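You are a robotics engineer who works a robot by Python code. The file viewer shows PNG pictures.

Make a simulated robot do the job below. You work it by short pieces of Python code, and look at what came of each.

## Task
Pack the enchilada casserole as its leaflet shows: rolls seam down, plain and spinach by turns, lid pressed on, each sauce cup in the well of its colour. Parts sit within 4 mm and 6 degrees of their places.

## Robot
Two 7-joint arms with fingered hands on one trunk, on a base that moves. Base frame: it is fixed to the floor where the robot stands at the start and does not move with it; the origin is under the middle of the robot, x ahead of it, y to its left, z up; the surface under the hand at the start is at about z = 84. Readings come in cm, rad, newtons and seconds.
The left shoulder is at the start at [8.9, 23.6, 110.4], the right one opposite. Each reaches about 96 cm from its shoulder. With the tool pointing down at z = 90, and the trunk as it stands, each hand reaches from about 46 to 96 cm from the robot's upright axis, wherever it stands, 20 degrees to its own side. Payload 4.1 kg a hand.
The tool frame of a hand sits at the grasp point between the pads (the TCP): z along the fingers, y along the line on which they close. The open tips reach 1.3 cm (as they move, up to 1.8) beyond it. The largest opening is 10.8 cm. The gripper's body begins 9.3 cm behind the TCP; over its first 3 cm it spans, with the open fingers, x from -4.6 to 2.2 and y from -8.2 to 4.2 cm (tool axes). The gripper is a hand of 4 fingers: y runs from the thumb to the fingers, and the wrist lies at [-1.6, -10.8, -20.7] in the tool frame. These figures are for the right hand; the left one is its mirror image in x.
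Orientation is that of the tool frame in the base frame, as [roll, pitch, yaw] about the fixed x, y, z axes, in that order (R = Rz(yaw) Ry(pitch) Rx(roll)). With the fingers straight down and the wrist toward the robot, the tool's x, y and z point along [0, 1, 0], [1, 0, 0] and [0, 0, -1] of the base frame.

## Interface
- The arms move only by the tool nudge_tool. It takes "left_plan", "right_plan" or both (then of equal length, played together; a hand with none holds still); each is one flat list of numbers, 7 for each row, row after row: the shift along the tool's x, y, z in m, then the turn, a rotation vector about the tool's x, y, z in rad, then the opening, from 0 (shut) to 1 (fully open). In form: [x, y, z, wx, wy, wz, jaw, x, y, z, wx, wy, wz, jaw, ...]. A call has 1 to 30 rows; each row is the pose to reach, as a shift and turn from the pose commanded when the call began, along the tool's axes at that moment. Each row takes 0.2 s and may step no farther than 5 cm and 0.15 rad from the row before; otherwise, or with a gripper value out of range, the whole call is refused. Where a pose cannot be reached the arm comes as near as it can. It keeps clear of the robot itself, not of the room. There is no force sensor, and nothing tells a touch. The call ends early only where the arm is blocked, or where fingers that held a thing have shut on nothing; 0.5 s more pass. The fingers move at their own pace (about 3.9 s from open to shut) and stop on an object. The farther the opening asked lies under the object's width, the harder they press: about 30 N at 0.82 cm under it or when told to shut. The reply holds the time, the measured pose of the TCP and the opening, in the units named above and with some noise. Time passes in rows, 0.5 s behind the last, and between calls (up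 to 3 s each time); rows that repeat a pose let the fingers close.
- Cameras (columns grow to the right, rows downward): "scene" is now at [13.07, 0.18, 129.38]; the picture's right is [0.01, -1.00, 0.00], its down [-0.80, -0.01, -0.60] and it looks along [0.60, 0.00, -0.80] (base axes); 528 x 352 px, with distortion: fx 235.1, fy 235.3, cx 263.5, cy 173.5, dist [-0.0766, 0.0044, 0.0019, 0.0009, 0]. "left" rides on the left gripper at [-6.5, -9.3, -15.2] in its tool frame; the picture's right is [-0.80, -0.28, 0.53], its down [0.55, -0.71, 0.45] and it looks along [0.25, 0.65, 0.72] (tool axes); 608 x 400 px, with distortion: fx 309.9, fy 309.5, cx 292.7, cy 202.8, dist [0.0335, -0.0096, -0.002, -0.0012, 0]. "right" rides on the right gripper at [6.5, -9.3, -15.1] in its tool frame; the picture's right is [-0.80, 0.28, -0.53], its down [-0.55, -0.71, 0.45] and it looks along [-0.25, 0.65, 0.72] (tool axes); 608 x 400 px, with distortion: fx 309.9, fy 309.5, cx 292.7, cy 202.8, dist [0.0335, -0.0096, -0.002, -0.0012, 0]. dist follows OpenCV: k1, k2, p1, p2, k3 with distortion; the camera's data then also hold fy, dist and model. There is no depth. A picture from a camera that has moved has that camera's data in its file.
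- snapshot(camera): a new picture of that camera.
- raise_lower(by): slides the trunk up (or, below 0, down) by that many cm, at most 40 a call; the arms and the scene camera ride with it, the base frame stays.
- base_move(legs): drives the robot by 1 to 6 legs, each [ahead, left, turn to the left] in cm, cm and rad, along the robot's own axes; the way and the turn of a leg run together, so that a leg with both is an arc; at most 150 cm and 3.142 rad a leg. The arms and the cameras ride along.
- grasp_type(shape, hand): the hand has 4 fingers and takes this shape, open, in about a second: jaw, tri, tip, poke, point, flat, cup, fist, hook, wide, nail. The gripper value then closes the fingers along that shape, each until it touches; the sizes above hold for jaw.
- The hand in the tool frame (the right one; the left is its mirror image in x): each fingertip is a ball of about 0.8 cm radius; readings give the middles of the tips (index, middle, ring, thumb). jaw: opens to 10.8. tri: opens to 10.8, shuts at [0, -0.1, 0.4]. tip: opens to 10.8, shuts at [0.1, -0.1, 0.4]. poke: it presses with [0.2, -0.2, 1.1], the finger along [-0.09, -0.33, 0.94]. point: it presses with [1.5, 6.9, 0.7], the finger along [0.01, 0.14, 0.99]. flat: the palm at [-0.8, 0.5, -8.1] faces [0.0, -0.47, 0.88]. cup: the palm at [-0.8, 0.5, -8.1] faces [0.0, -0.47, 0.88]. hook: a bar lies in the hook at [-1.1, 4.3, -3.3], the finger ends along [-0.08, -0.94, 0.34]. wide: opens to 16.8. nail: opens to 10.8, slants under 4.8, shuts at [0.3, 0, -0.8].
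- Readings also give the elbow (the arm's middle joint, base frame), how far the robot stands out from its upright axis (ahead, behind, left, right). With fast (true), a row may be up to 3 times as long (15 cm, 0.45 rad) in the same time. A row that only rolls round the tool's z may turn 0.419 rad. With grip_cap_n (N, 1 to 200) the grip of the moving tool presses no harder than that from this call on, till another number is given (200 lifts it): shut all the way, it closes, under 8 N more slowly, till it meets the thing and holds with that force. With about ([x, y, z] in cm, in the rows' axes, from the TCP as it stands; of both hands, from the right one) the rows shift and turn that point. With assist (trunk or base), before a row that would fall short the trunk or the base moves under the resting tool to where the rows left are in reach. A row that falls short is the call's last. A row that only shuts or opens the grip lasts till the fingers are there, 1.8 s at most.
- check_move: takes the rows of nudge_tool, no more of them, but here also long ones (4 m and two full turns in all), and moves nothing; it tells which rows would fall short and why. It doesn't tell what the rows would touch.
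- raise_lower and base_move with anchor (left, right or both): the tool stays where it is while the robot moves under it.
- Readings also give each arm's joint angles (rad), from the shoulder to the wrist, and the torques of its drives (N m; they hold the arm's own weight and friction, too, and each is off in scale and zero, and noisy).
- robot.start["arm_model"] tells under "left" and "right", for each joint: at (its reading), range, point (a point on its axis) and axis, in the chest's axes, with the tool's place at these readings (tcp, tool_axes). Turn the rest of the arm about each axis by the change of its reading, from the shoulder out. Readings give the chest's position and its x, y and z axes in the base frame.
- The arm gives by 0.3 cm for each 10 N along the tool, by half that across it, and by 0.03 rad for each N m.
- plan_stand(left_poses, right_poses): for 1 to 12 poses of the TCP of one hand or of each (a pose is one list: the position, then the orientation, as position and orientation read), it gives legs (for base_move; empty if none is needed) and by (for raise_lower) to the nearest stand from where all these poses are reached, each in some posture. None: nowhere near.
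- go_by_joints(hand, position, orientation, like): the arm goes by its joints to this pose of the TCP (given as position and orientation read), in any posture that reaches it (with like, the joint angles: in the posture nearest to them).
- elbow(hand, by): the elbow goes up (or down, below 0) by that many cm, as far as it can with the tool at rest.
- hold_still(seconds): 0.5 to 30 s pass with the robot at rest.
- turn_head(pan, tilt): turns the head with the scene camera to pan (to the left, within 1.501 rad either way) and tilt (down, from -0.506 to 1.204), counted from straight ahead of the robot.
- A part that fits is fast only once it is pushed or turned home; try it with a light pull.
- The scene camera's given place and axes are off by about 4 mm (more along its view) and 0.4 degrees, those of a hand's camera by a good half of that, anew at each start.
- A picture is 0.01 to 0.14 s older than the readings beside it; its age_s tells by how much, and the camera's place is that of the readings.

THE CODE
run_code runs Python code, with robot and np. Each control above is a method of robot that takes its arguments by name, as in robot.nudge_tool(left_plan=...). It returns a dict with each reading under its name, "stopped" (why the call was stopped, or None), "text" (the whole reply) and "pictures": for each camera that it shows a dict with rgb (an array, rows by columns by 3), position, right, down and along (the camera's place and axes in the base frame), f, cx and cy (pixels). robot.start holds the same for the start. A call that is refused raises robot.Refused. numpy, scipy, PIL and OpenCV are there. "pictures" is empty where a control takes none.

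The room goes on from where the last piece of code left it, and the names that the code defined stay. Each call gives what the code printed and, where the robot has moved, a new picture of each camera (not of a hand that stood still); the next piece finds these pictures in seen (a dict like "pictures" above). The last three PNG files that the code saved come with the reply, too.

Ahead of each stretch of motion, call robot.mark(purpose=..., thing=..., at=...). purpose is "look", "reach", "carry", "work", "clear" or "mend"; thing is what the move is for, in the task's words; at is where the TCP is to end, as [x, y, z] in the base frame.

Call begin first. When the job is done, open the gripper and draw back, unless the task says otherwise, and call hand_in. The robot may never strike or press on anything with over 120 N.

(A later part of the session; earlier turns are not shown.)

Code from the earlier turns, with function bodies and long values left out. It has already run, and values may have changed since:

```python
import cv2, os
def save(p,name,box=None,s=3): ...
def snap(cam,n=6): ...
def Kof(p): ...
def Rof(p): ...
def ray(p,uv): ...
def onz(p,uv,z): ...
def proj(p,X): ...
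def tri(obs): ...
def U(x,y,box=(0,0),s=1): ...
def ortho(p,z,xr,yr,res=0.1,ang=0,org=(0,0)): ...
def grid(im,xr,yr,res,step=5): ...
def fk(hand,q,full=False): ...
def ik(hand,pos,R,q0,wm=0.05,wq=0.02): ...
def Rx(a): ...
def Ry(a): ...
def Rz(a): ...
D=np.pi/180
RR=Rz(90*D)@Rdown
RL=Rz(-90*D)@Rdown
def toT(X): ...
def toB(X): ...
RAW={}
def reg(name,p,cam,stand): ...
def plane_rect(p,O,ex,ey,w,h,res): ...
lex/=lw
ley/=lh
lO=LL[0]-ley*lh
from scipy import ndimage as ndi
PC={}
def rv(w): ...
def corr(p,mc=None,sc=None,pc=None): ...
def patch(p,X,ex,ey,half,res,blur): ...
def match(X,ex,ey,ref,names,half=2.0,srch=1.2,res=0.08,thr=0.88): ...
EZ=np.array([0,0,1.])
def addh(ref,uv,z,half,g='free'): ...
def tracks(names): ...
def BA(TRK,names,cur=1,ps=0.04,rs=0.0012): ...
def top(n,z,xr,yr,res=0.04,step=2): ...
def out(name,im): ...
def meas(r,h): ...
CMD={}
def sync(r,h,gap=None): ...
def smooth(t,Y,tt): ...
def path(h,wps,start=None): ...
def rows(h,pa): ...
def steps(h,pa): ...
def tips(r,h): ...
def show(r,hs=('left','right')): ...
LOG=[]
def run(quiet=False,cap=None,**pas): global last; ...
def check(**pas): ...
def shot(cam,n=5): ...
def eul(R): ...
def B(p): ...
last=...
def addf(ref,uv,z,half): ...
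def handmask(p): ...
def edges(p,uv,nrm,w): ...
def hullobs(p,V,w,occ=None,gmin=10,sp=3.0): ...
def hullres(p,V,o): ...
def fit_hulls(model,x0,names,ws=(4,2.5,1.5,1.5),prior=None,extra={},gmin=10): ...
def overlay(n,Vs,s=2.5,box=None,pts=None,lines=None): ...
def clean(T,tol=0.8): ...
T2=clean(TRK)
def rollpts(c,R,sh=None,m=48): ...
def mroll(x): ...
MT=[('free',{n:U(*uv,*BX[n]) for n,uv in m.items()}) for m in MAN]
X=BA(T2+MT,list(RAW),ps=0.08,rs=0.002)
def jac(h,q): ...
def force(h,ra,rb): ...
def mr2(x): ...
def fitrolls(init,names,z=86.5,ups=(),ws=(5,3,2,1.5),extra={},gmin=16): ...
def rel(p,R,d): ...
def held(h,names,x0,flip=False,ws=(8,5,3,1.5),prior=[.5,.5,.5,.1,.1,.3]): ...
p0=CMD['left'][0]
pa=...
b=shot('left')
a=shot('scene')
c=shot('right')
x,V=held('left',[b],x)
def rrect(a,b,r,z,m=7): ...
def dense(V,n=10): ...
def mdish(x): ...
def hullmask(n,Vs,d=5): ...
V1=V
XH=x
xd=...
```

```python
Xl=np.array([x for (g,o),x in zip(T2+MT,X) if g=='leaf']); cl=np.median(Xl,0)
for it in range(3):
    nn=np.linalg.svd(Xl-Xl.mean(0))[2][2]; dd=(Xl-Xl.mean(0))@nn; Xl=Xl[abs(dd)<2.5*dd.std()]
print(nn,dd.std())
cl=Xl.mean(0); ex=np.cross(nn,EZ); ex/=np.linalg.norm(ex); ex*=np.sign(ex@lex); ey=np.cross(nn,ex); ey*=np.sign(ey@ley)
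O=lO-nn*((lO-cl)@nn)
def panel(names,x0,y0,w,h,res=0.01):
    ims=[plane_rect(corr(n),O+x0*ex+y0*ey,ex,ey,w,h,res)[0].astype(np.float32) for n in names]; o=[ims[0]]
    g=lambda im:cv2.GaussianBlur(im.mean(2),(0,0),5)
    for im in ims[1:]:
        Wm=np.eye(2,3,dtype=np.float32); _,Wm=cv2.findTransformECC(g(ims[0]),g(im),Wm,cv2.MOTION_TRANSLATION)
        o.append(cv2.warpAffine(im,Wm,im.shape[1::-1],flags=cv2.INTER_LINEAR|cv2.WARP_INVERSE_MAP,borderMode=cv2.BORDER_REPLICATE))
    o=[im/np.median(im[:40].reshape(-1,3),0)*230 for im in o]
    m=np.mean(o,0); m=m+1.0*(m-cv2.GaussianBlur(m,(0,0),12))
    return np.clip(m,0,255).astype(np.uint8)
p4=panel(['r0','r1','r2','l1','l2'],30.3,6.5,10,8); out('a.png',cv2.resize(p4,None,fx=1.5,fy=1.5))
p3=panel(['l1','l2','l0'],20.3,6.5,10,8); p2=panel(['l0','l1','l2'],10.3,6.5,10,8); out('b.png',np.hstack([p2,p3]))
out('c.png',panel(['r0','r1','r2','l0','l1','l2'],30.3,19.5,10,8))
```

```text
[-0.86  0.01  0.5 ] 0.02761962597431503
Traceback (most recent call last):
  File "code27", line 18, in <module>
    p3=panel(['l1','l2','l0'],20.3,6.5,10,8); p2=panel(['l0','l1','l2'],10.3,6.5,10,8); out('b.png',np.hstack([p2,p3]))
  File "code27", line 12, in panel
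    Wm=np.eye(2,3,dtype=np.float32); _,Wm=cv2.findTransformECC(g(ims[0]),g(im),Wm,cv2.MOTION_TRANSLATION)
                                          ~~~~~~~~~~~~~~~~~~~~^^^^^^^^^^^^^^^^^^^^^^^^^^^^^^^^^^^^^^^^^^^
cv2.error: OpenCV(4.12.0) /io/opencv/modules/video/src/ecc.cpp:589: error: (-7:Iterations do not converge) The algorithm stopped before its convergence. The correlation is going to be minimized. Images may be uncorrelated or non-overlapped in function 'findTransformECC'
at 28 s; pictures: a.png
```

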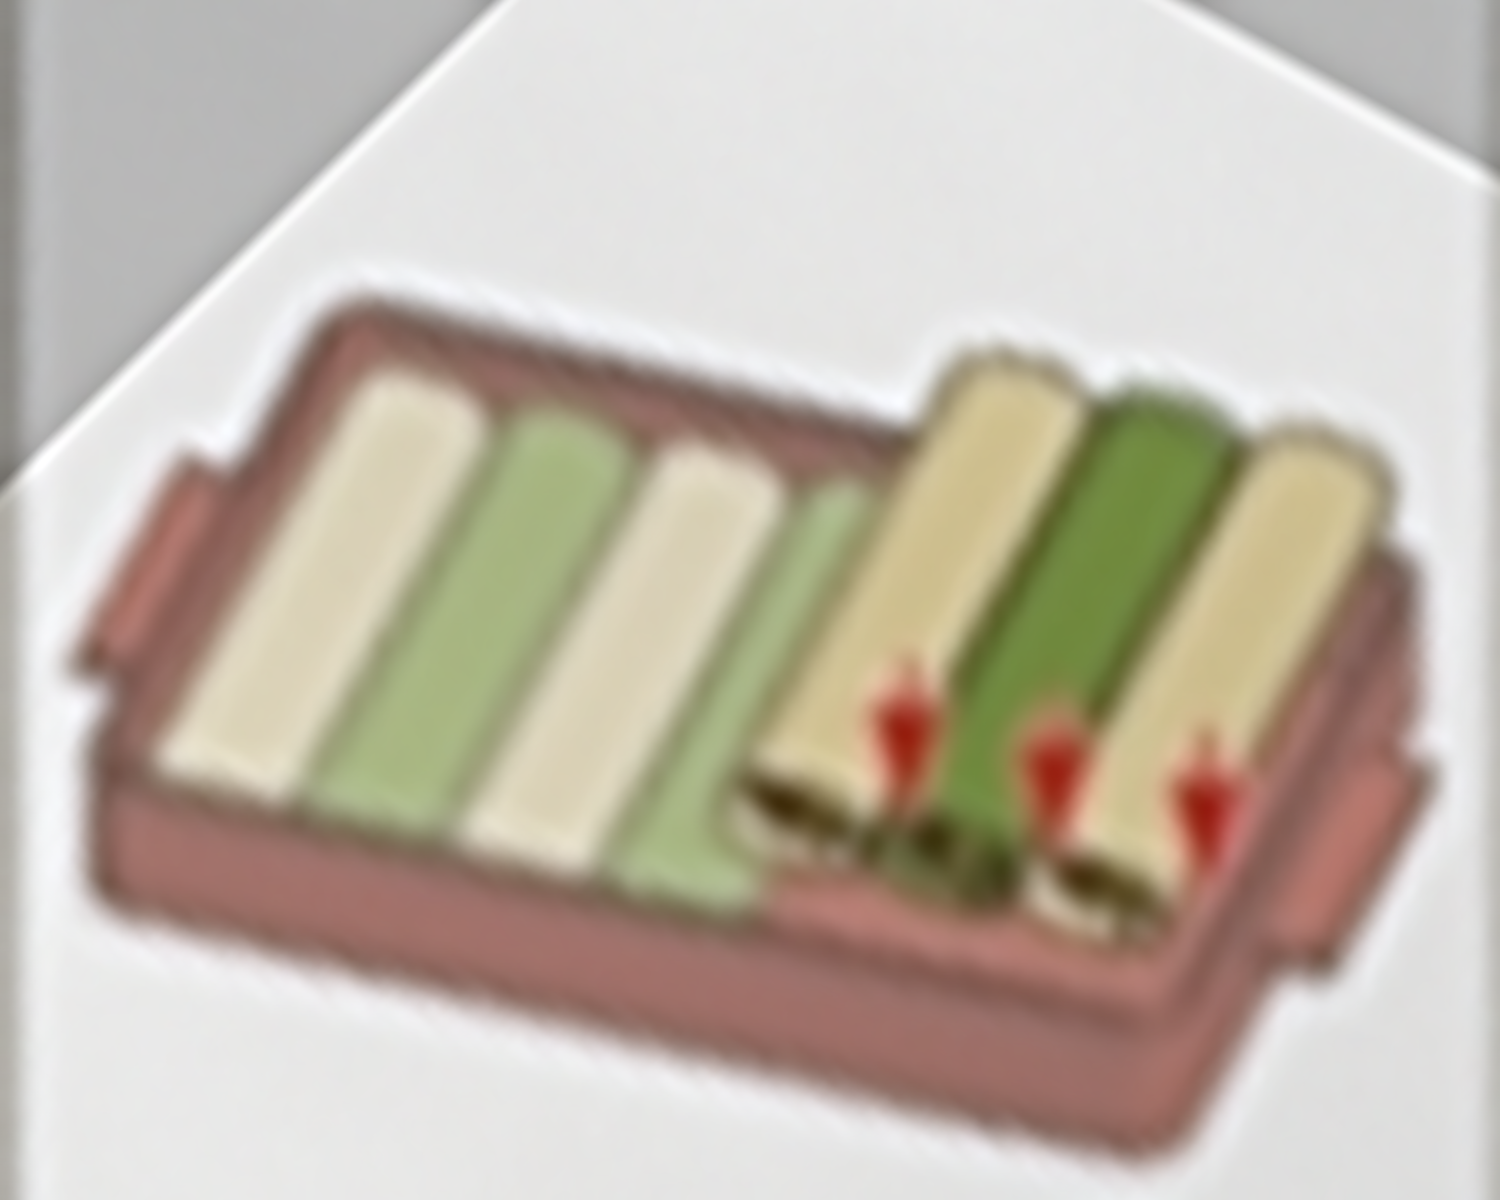

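```python
def prof(im,P0,d,e,ss,ts):
    q=P0+ss[:,None,None]*d+ts[None,:,None]*e
    return np.stack([ndi.map_coordinates(im[...,c].astype(float),[q[...,1],q[...,0]],order=1).mean(1) for c in range(3)],1)
from scipy.signal import find_peaks
for n in ['r0','r1','r2','l1','l2']:
    im=plane_rect(corr(n),O+30.3*ex+6.5*ey,ex,ey,10,8,0.01/1.5)[0]
    ss=np.arange(0,1500.); 
    pr=prof(im,np.array([0,480.]),np.array([1,.25]),np.array([.47,-.88]),ss,np.arange(-30,110,3.))
    gsm=ndi.gaussian_filter1d(pr,4,axis=0,order=1); gr=abs(gsm[:,0]); pk=find_peaks(gr,height=0.3)[0]
    e1=prof(im,np.array([0,810.]),np.array([1,0]),np.array([0,1]),ss,np.arange(-45,45,3.))[:,1]; e2=prof(im,np.array([0,635.]),np.array([1,0]),np.array([0,1]),ss,np.arange(-45,45,3.))[:,1]
    g1=ndi.gaussian_filter1d(e1,4,order=1); g2=ndi.gaussian_filter1d(e2,4,order=1)
    print(n,[(int(k),int(np.sign(gsm[k,0]))) for k in pk],60+g1[60:140].argmin(),1380+g2[1380:1450].argmax())
# spinach roll
for s_ in [dict(r7=U(822,1141,(130,0),5),sc6=U(706,441,(190,100),7)),dict(r3=U(1102,505,(20,100),4),sc2=U(399,149,(240,145),8))]:
    print(tri([(corr(n),uv) for n,uv in s_.items()]))
m=lambda x:[rollpts(x[:3],Rz(x[3]*D)@Rx(x[4]*D))]
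x=fit_hulls(m,[38.2,15.8,86.7,-6.5,-30],['l6','l7','r7','sc7'],ws=(5,3,2,1.5),prior=np.array([.1,.1,.1,.1,.02])); print(x)
out('a.png',np.hstack([top('sc2',87.5,(26,52),(6,22),0.03),top('sc7',87.5,(26,52),(6,22),0.03),top('r7',87.5,(26,52),(6,22),0.03)]))
out('b.png',overlay('l6',m(x),4,(130,0,450,300)))
```

```text
r0 [(12, 1), (136, -1), (193, -1), (225, 1), (264, 1), (399, -1), (567, 1), (699, -1), (765, -1), (795, 1), (879, -1), (925, -1), (1012, 1), (1058, -1), (1088, 1), (1175, -1), (1224, -1), (1272, -1), (1313, 1), (1359, 1), (1409, 1), (1460, -1), (1477, -1)] 78 1412
r1 [(8, 1), (138, -1), (195, -1), (264, 1), (398, -1), (570, 1), (698, -1), (798, 1), (881, -1), (928, -1), (1010, 1), (1088, 1), (1222, -1), (1271, -1), (1314, 1), (1407, 1), (1459, -1), (1478, -1)] 80 1411
r2 [(8, 1), (137, -1), (196, -1), (232, 1), (265, 1), (400, -1), (569, 1), (699, -1), (797, 1), (926, -1), (1011, 1), (1089, 1), (1179, -1), (1225, -1), (1272, -1), (1313, 1), (1407, 1), (1459, -1), (1478, -1)] 80 1411
l1 [(8, 1), (137, -1), (197, -1), (227, 1), (266, 1), (401, -1), (434, 1), (538, -1), (568, 1), (699, -1), (732, 1), (768, -1), (798, 1), (882, -1), (923, -1), (1007, 1), (1057, -1), (1091, 1), (1176, -1), (1223, -1), (1247, 1), (1271, -1), (1316, 1), (1357, 1), (1380, -1), (1407, 1), (1466, -1), (1477, -1)] 76 1414
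l2 [(8, 1), (142, -1), (167, 1), (197, -1), (267, 1), (404, -1), (437, 1), (572, 1), (696, -1), (724, 1), (761, -1), (799, 1), (875, -1), (919, -1), (1008, 1), (1059, -1), (1089, 1), (1170, -1), (1223, -1), (1272, -1), (1305, 1), (1354, 1), (1378, -1), (1405, 1), (1434, -1), (1459, -1), (1477, -1)] 77 1415
(array([45.3 , 14.87, 88.22]), [array([ 0.5, -0.1]), array([0.1, 0.2])])
(array([45.31, 15.33, 88.12]), [array([-0.,  0.]), array([-0., -0.])])
{'l6': 0.09, 'l7': 0.27, 'r7': 0.07, 'sc7': 0.22}
[ 38.09  15.71  86.63  -7.65 -25.  ]
at 28 s; pictures: a.png, b.png
```

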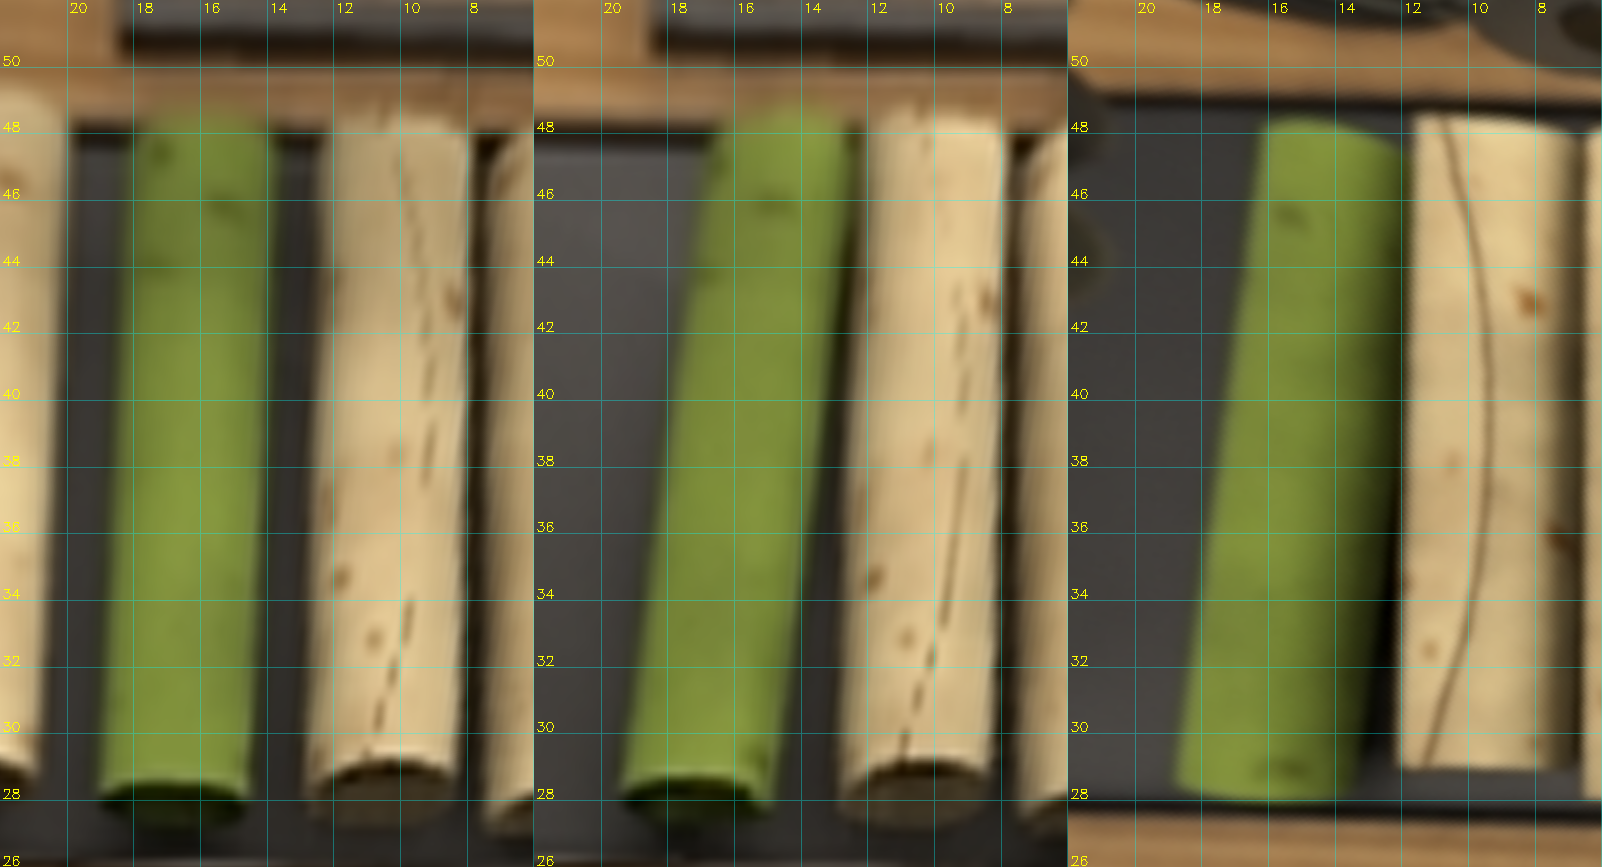

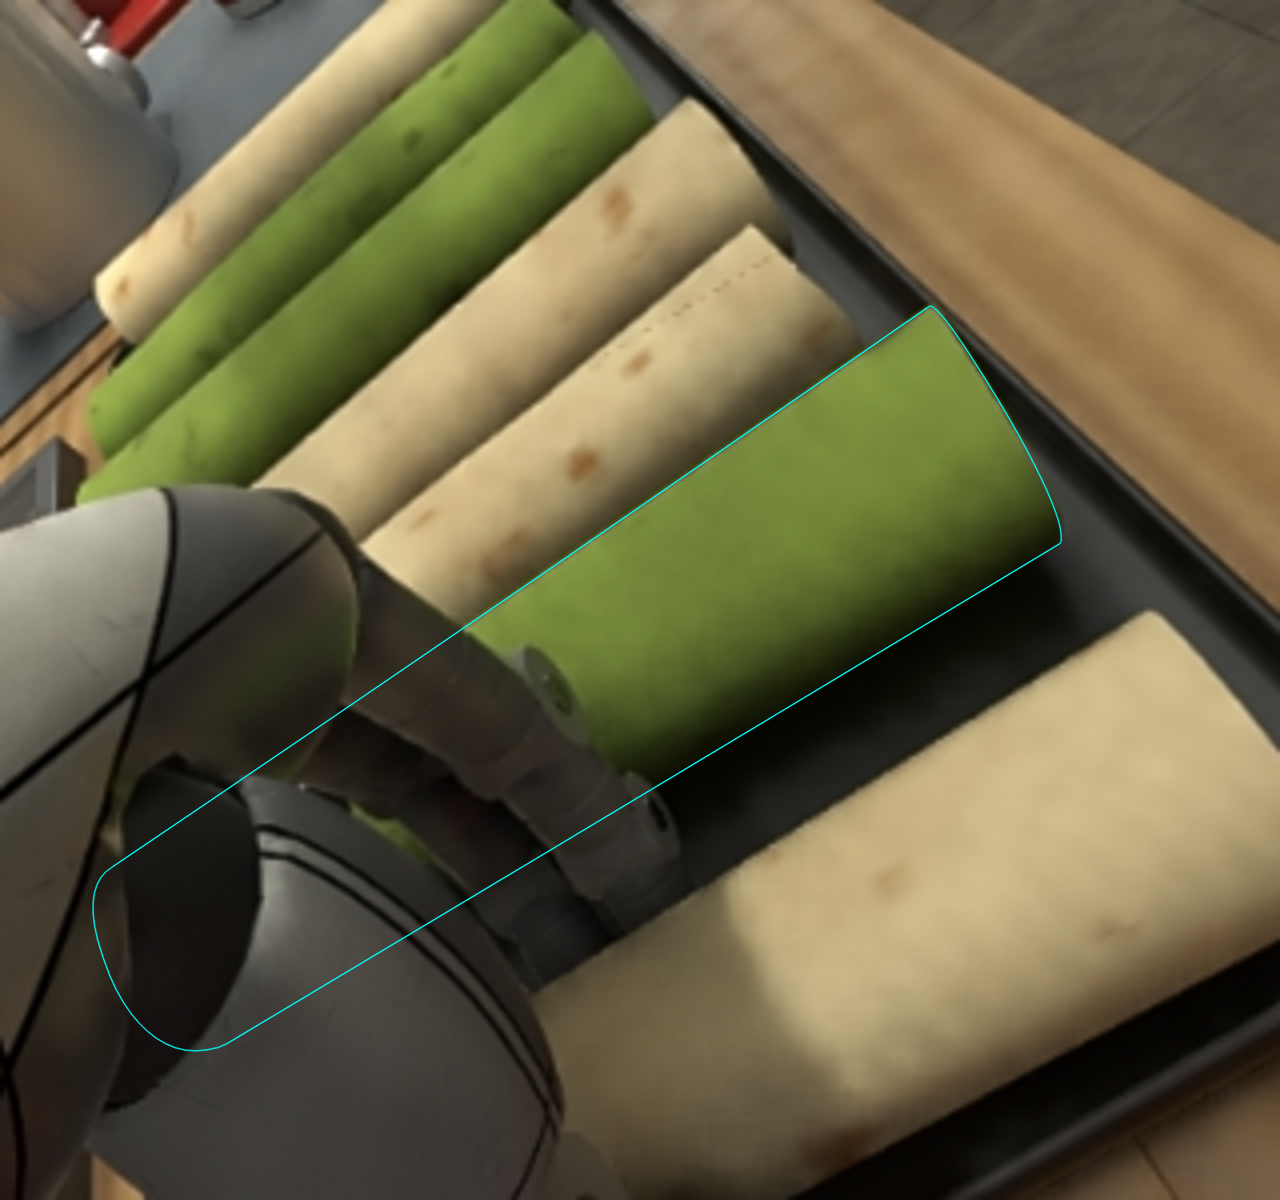

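```python
DC=np.array([38.33,49.22]); DYAW=-0.25; PITCH=4.7; ZF=86.55
def slot(k): return np.r_[DC,ZF]+Rz(DYAW*D)@[0,(4-k)*PITCH,0]
Rp=Rz(1.65*D)@RL
robot.mark(purpose='carry',thing='plain roll',at=B((37.9,59.4,86.6)))
run(left=path('left',[((37.9,59.1,89.2),Rp,None,3),((37.9,59.4,86.55),None,None,5)]))
print(force('left',LOG[-2],LOG[-1]))
b=shot('left'); x,V=held('left',[b],XH); print(x, V[0].mean(0))
out('a.png',overlay(b,V,2.5,pts=tips(last,'left')))
```

```text
t 29.9 stopped None chest [ -9.67  22.05 119.22]
left p [37.74 59.29 86.69] err [-0.16 -0.11  0.14] rot err [0.03 0.06 0.19] gap 4.03 elbow [  6.94  82.75 111.75]
   q [ 0.34  1.36 -0.43  2.02  1.9  -1.18 -1.02] tips [[-0.94, 2.52, 0.39], [0.94, 2.68, 0.45], [2.66, 2.82, -0.03], [0.31, -2.98, 0.29]]
[-0.92 -0.1   4.65]
shot l8
{'l8': 0.09}
[ 0.6   0.14  0.11 -1.97 -0.09 -0.71] [38.33 59.46 86.8 ]
at 30 s; pictures: scene, left, a.png
```

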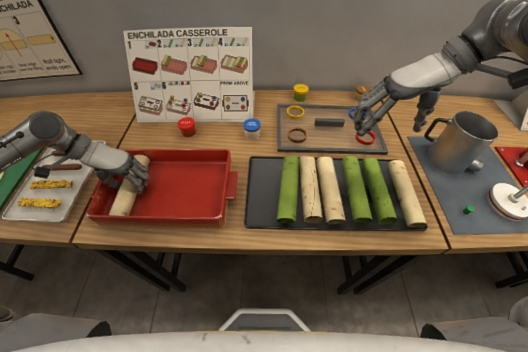

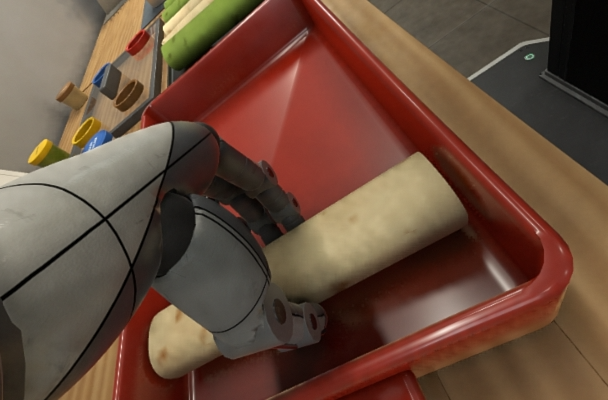

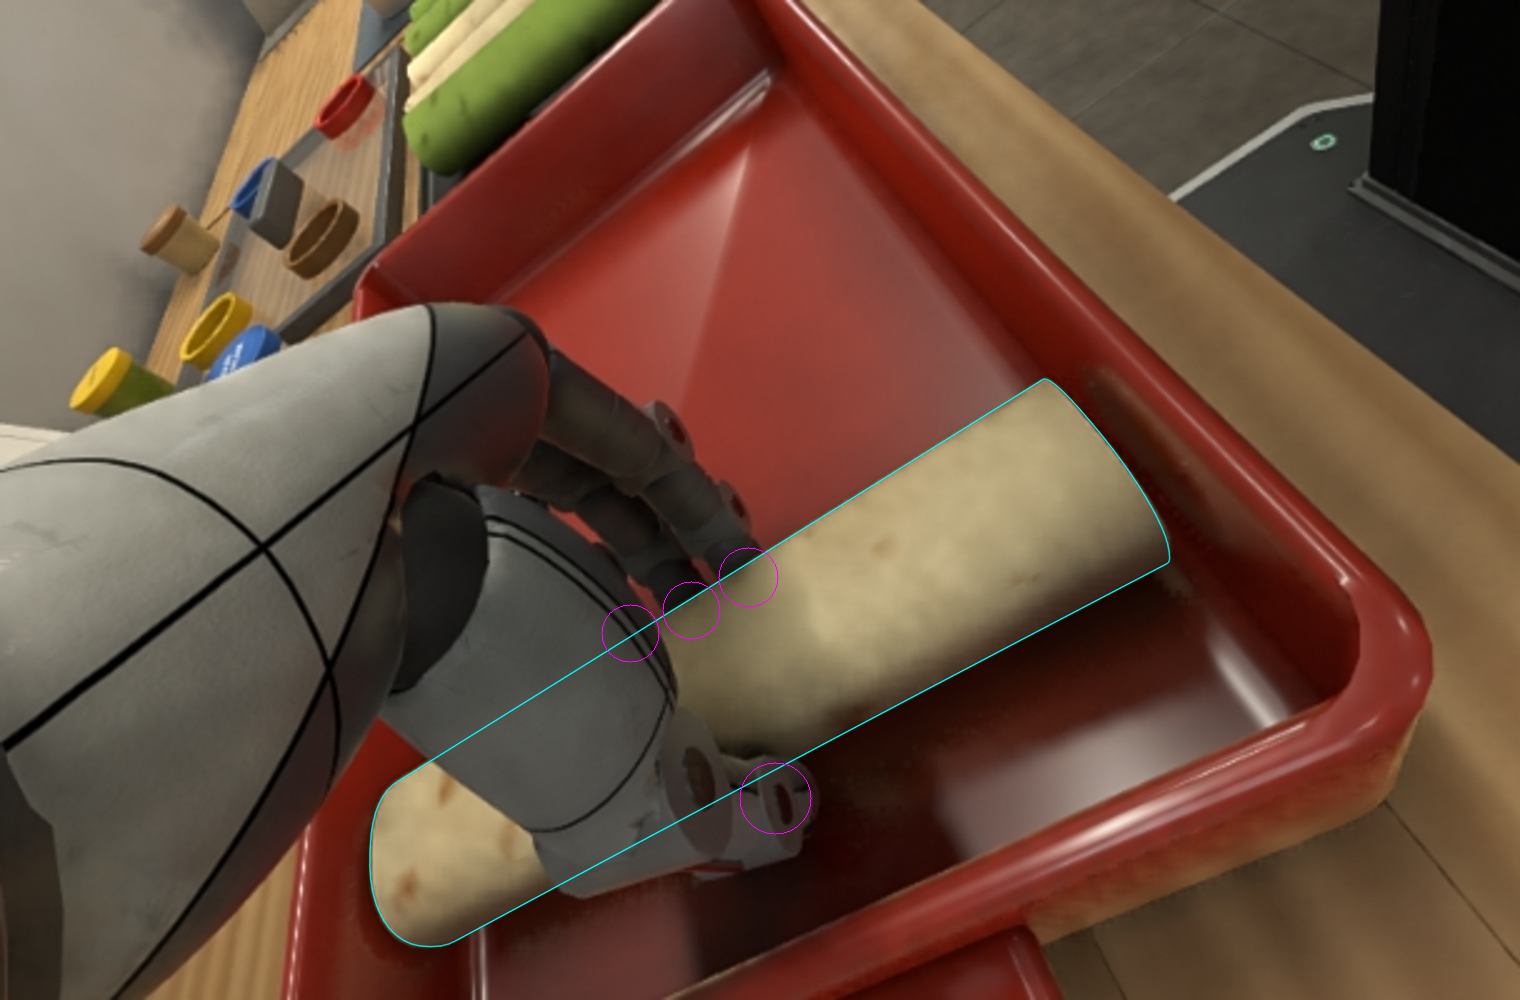

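```python
ZF=86.72
def ppath(h,pv,wps,start=None):
    pv=np.array(pv,float); s=CMD[h] if start is None else start
    return [[p-R@pv,R,g] for p,R,g in path(h,wps,[s[0]+s[1]@pv,s[1],s[2]])]
robot.mark(purpose='work',thing='plain roll',at=B((38.2,63,88.9)))
run(left=path('left',[(None,None,5.5,1)]))
ft=np.array(last['left_fingertips']); pv=np.r_[0,ft[:2,1:].mean(0)]; print(pv)
Rt=Rx(38*D)@RL
def tipyaw(ft,R):
    w=np.array(ft)[:3]@R.T; return np.arctan2(w[1,1]-w[0,1],w[1,0]-w[0,0])/D, np.arctan2(w[2,1]-w[0,1],w[2,0]-w[0,0])/D
print(tipyaw(ft,Rt))
yw=-np.clip(tipyaw(ft,Rt)[0],-3,1)+DYAW
pa=ppath('left',pv,[((38.2,56.3,86.55),Rz(yw*D)@Rx(25*D)@RL,None,5),((38.3,57.2,86.55),Rz(yw*D)@Rt,None,3),((38.3,59.3,86.55),None,None,5)])
check(left=pa)
```

```text
t 31.9 stopped None chest [ -9.5   22.15 119.17]
left p [37.74 59.31 86.44] err [-0.16 -0.09 -0.11] rot err [-0.04  0.17  0.13] gap 5.49 elbow [  7.17  82.48 111.88]
   q [ 0.34  1.36 -0.44  2.02  1.89 -1.18 -1.02] tips [[-0.87, 3.58, 0.39], [1.05, 3.48, 0.48], [2.68, 3.62, 0.02], [0.32, -3.56, 0.33]]
[0.   3.53 0.43]
(np.float64(3.9985487135987183), np.float64(-4.1778376365736385))
left (13, np.float64(0.52), 0.105)
every row is in reach
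left fingertips at the last pose, as now bent (base frame): [[55.4, 42.9, 86.4], [57.1, 42.3, 86.4], [58.5, 41.3, 86.7], [58.4, 47.6, 90.9]]
at 32 s; pictures: scene, left
```

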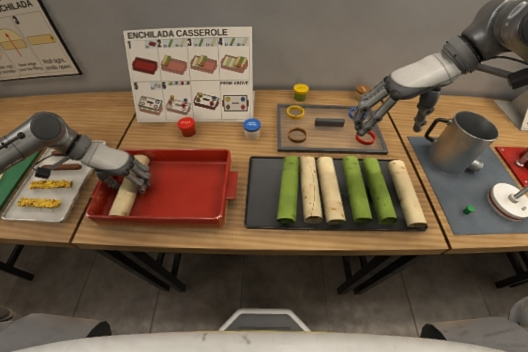

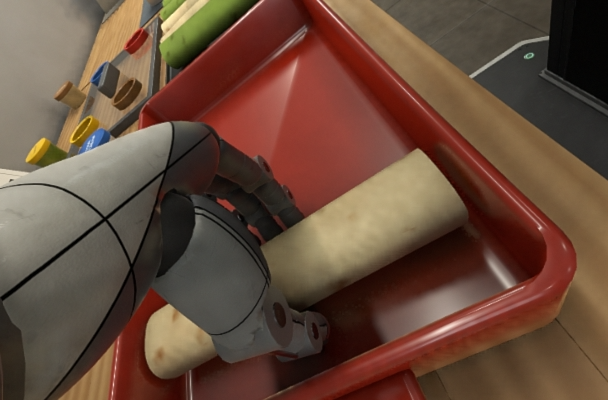

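```python
yw=-0.3
pa=ppath('left',pv,[((38.2,56.15,86.65),Rz(yw*D)@Rx(25*D)@RL,None,5),((38.35,57.0,86.65),Rz(yw*D)@Rt,None,3),((38.35,59.2,86.65),None,None,6)])
run(left=pa); print(tips(last,'left'))
b=shot('left');a=shot('scene');c=shot('right')
def fit1(x0,names,z=None,ws=(8,5,3,1.5),extra={},flip=False):
    z=ZF if z is None else z
    m=lambda x:[rollpts(np.r_[x[:2],z],Rz(x[2]*D)@Rx(x[3]*D+np.pi*flip))]
    x=fit_hulls(m,np.array(x0,float),names,ws=ws,prior=np.array([.1,.1,.05,.05]),extra=extra,gmin=14); return x,m(x)
x,V=fit1([38.33,62.1,0,0],[b]); print(x)
out('a.png',overlay(b,V,2.5,pts=tips(last,'left')))
out('b.png',overlay(a,V,7,(20,80,240,240),pts=tips(last,'left')))
out('c.png',overlay(c,V,8,(230,0,400,170),pts=tips(last,'left')))
```

```text
t 35.0 stopped None chest [ -9.47  22.11 119.17]
left p [38.16 61.33 89.03] err [-0.2  -0.38 -0.14] rot err [0.02 0.34 0.36] gap 5.55 elbow [ 14.15  80.01 112.67]
   q [ 0.65  1.29 -0.76  2.23  1.35 -1.59 -0.55] tips [[-0.87, 3.58, 0.39], [0.96, 3.5, 0.36], [2.68, 3.62, 0.02], [0.32, -3.56, 0.33]]
[[37.28 58.75 86.52]
 [39.11 58.8  86.58]
 [40.83 58.5  86.77]
 [38.49 64.34 90.96]]
shot l9
shot sc8
shot r8
{'l9': 0.3}
[38.4  61.91  0.3   0.28]
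at 35 s; pictures: scene, left, a.png, b.png, c.png
```

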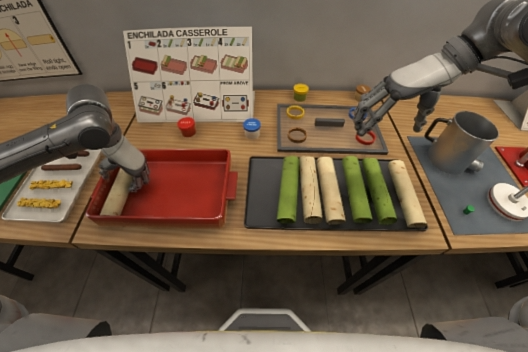

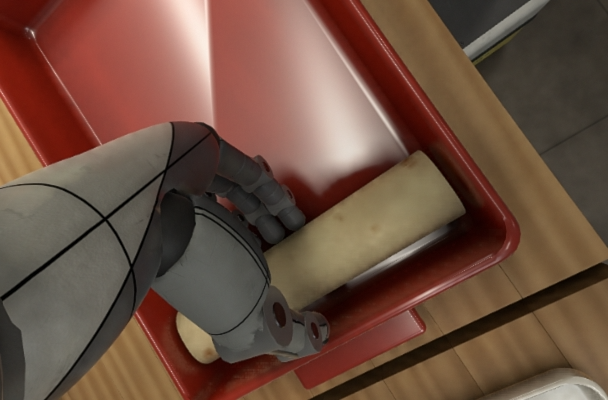

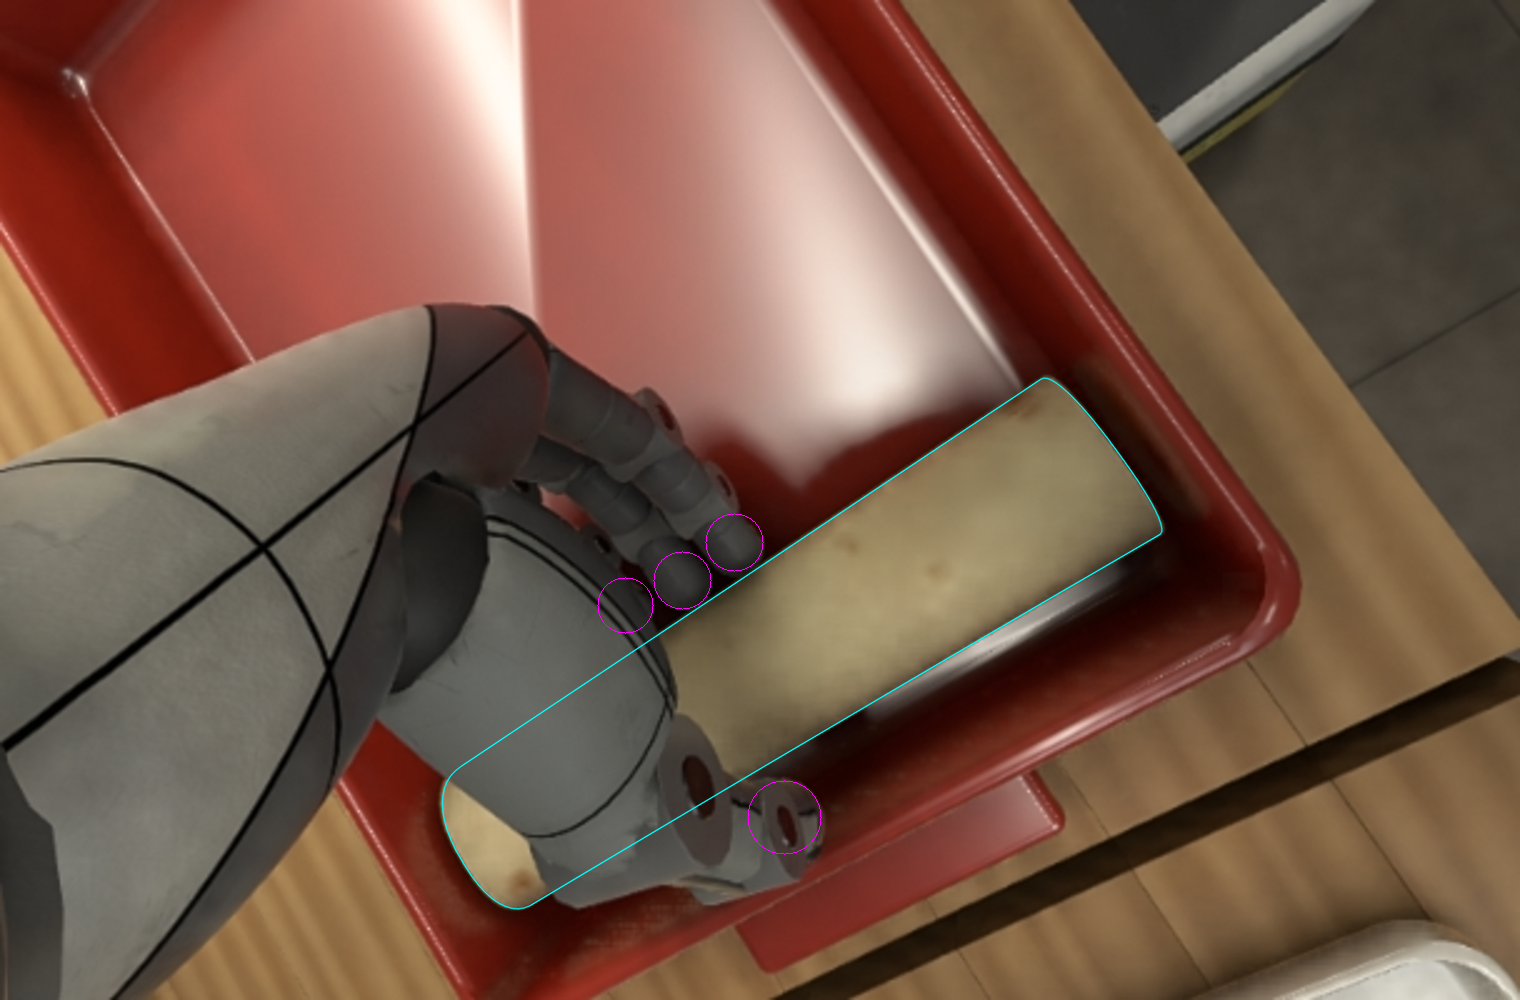

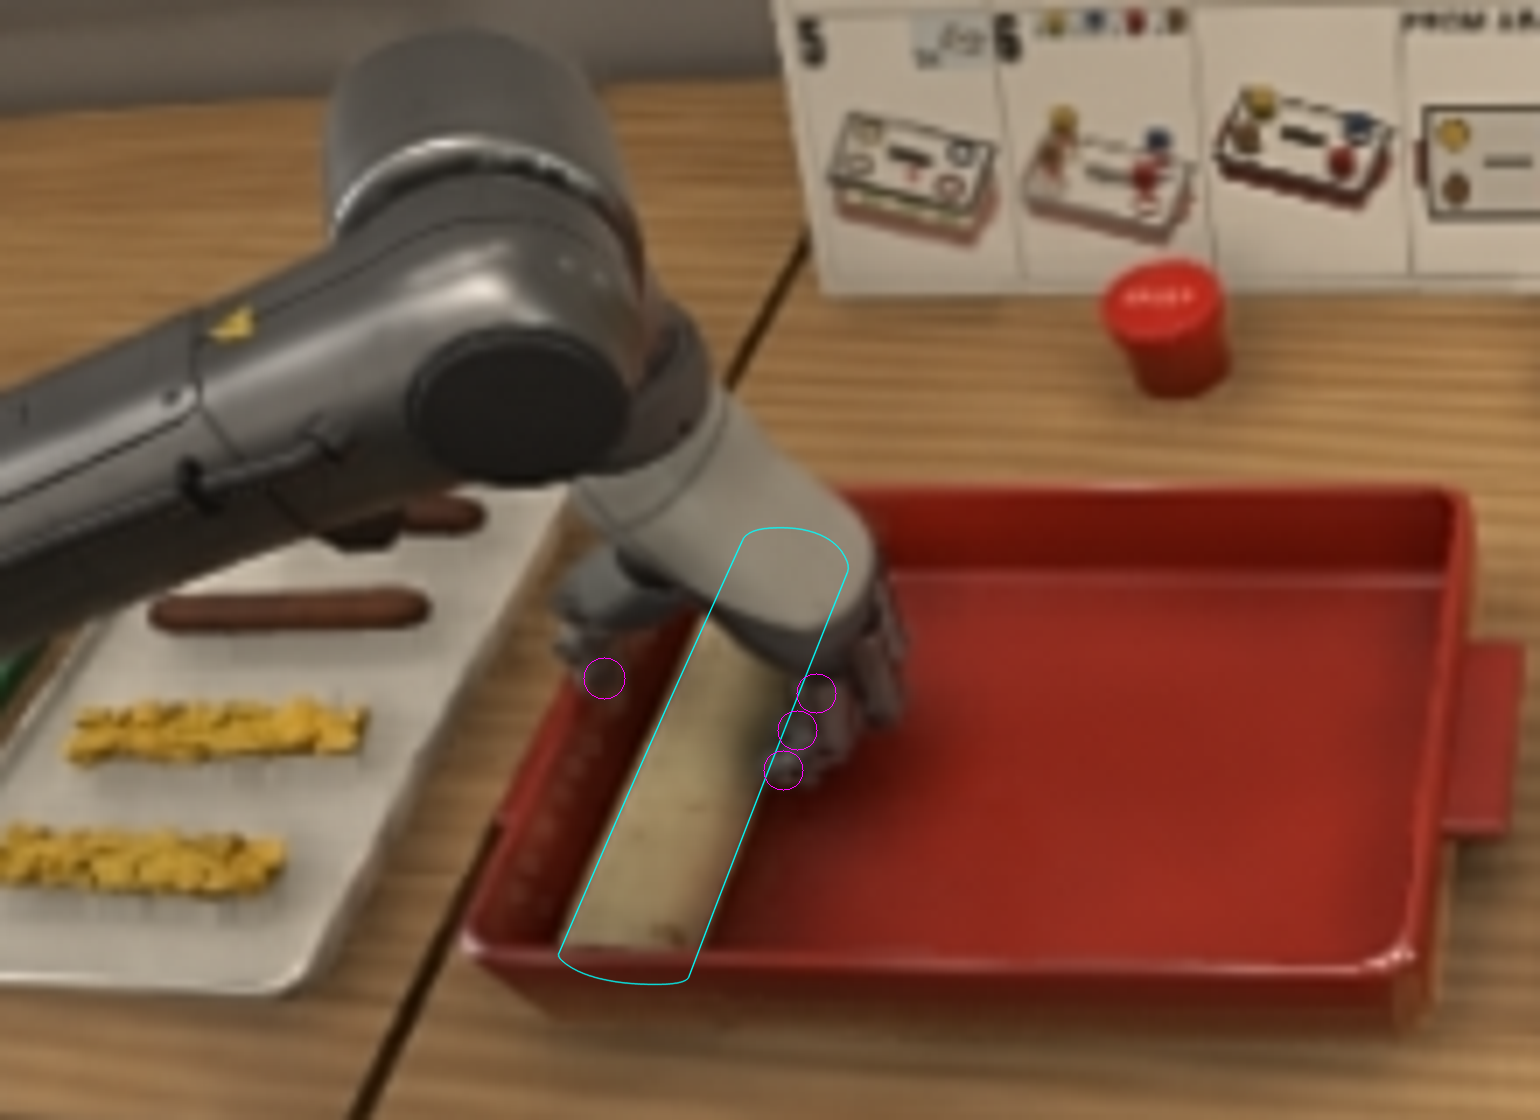

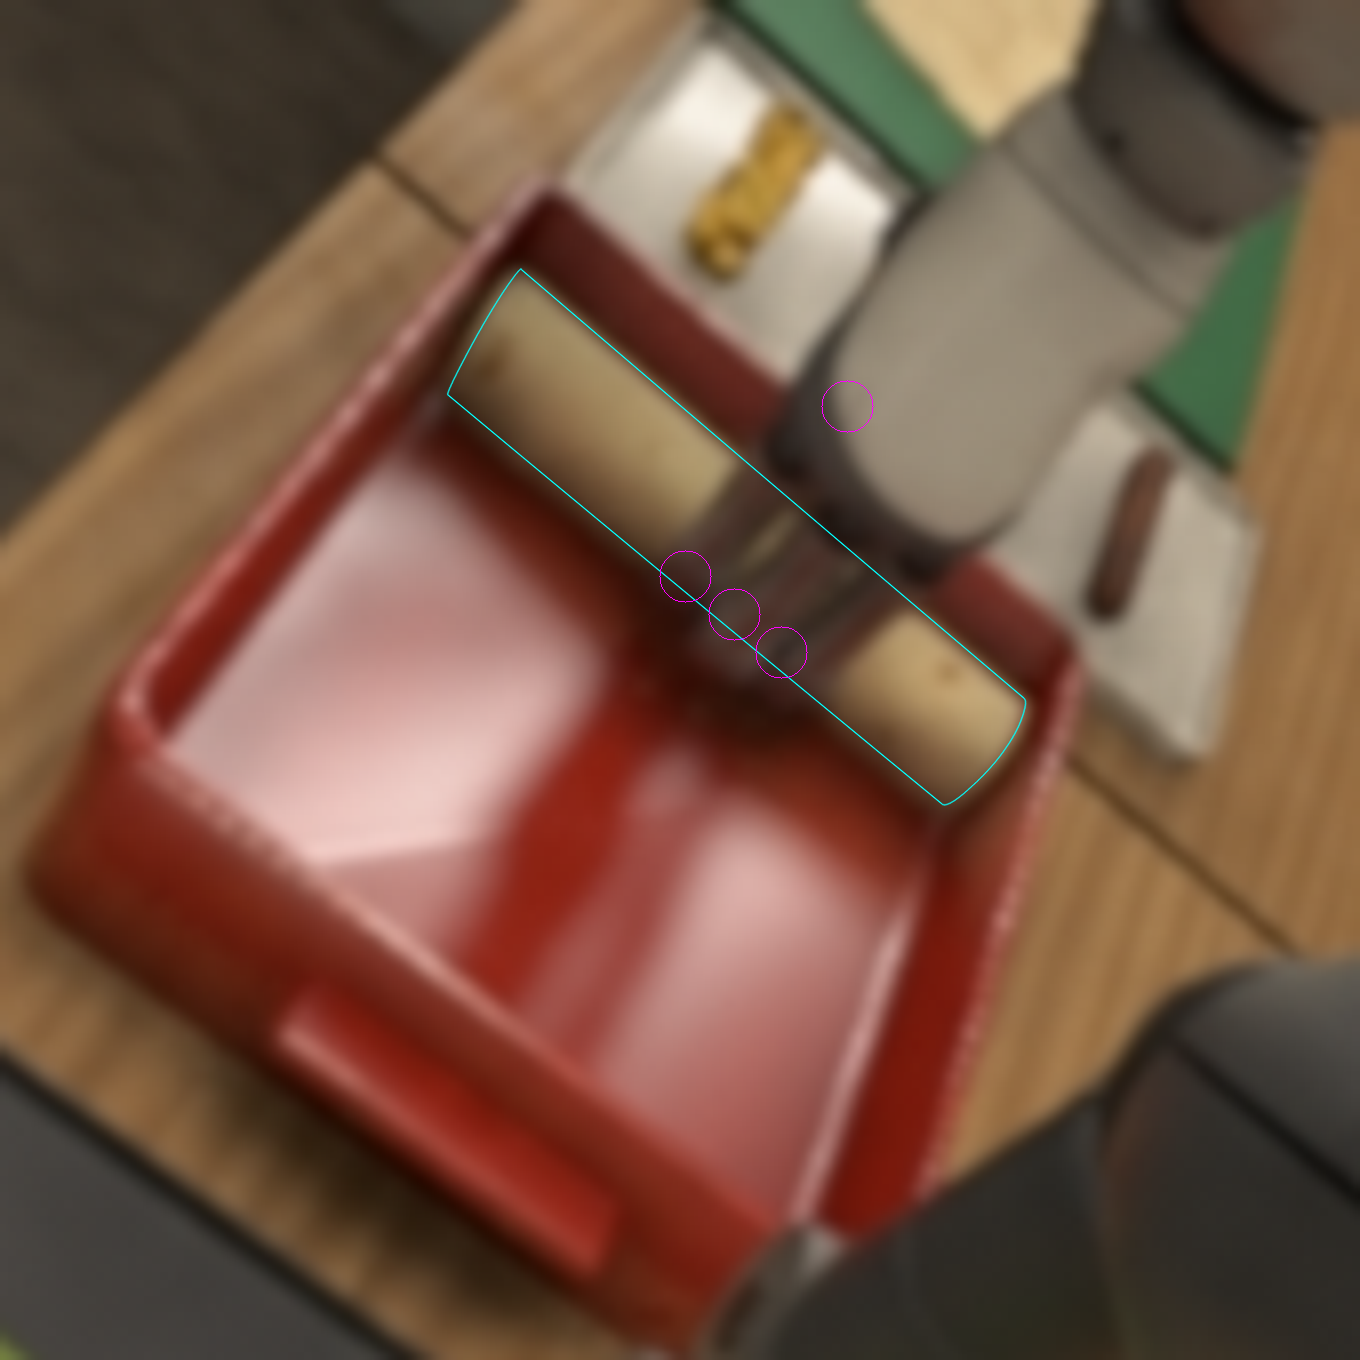

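```python
def redpic(n):
    if n+'R' not in RAW:
        p=dict(RAW[n]); p.pop('sm',None); I=p['rgb'].astype(float); q=(I[...,1]-I[...,2]+2)/(I[...,0]-I[...,2]+12).clip(8,None)
        p['rgb']=np.repeat((np.clip(q,0,0.6)*400)[...,None],3,2).astype(np.uint8); p['name']=n+'R'; RAW[n+'R']=p
    if n in PC: PC[n+'R']=PC[n]
    return n+'R'
def handles(x):
    return [np.array([[a,s*b,c] for a in(-4.6,4.6) for b in (17.0,19.7) for c in (87.2,88.6)])@Rz(x[2]*D).T+[x[0],x[1],0] for s in(1,-1)]
xd0=np.array([38.33,49.22,-0.25,11.18,17.22,1.7,89.55,0.0])
def dmask(n,Vs=[]):
    m=np.zeros(RAW[n]['rgb'].shape[:2],bool)
    for V_ in handles(xd0)+list(Vs):
        if (proj(corr(n),V_)>-5000).all(): m|=hullmask(n,[V_])
    return m
ns=['l0','l1','l2','l7','l8','l9']
ex_={redpic(n):dmask(n,V1 if n=='l7' else []) for n in ns}
xd=fit_hulls(mdish,xd0,list(ex_),ws=(4,3,2,1.5),extra=ex_,gmin=25); print(xd)
def dishin(n,Vs=[]):
    return fit_hulls(lambda y:mdish(np.r_[y[:3],xd[3:6],xd[6]+y[3],xd[7]]),np.r_[xd[:3],0],[redpic(n)],ws=(6,4,2,1.5),extra={n+'R':dmask(n,Vs)},gmin=25,prior=np.array([.5,.5,.5,3]))
for n in ns+['sc2','r3']: print(n,dishin(n,V1 if n=='l7' else []))
print('spot',onz(corr('l9'),U(938,571,s=2.5),88.47),onz(corr('l3'),U(818,1022,(200,0),4),88.25))
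out('a.png',overlay('l9R',mdish(xd),2)); out('b.png',overlay('l8',mdish(xd),2))
```

```text
{'l0R': 0.24, 'l1R': 0.18, 'l2R': 0.16, 'l7R': 0.22, 'l8R': 0.17, 'l9R': 0.5}
[38.38 49.21 -0.11 11.3  17.29  1.7  89.49  0.33]
{'l0R': 0.08}
l0 [38.36 49.28 -0.26  0.09]
{'l1R': 0.09}
l1 [38.38 49.29 -0.21  0.05]
{'l2R': 0.08}
l2 [38.35 49.24 -0.17  0.06]
{'l7R': 0.09}
l7 [38.4  49.25 -0.02  0.08]
{'l8R': 0.14}
l8 [38.46 49.13 -0.09  0.31]
{'l9R': 0.18}
l9 [38.4  49.21 -0.27 -0.06]
{'sc2R': 0.11}
sc2 [38.46 49.53 -0.33  0.07]
{'r3R': 0.29}
r3 [38.49 49.26 -0.1   0.22]
spot [33.09 61.98 88.47] [33.62 22.81 88.25]
at 35 s; pictures: a.png, b.png
```

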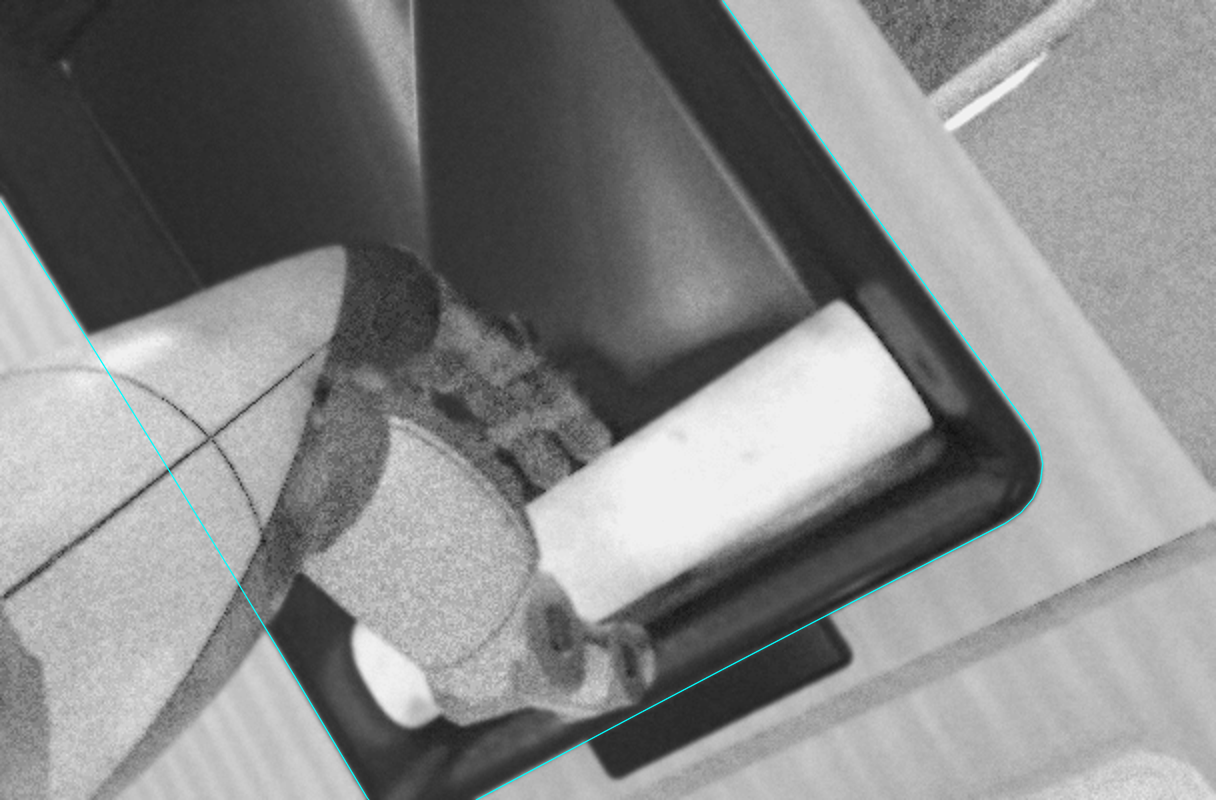

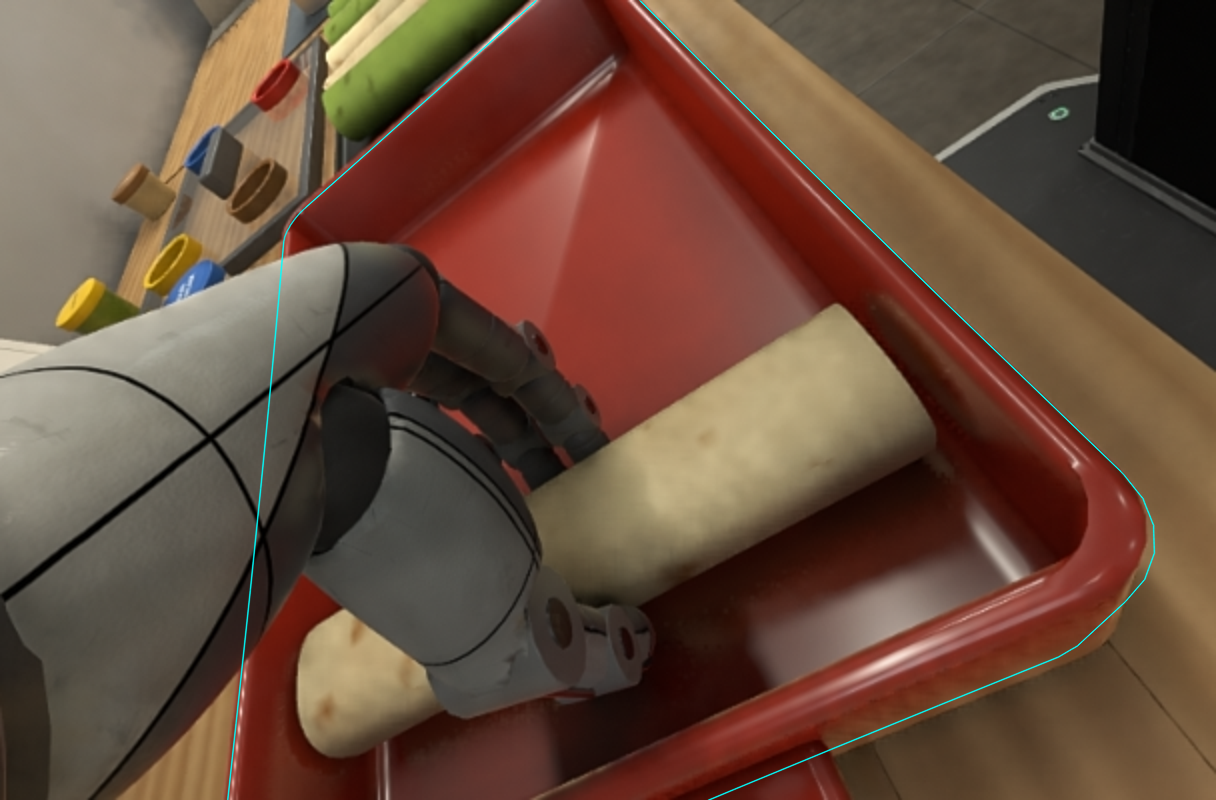

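```python
DC=np.array([38.39,49.23]); DYAW=-0.2
run(left=ppath('left',pv,[((38.37,60.58,86.65),Rz(-0.7*D)@Rt,None,4)])); print(tips(last,'left'))
b=shot('left')
x,V=fit1([38.4,63.3,0,0],[b]); print(x,slot(1)); print(dishin(b))
out('a.png',overlay(b,V,2.5,pts=tips(last,'left')))
```

```text
t 36.1 stopped None chest [ -9.47  22.12 119.17]
left p [38.17 62.88 88.95] err [-0.23 -0.22 -0.22] rot err [0.02 0.34 0.3 ] gap 5.56 elbow [ 13.15  80.63 113.14]
   q [ 0.64  1.32 -0.75  2.21  1.36 -1.57 -0.6 ] tips [[-0.87, 3.58, 0.39], [0.92, 3.49, 0.43], [2.68, 3.62, 0.02], [0.32, -3.56, 0.33]]
[[37.26 60.3  86.44]
 [39.05 60.39 86.46]
 [40.81 60.02 86.69]
 [38.52 65.88 90.88]]
shot l10
{'l10': 0.15}
[38.39 63.39 -0.12  0.12] [38.44 63.33 86.72]
{'l10R': 0.14}
[38.3  49.19 -0.23 -0.12]
at 36 s; pictures: scene, left, a.png
```

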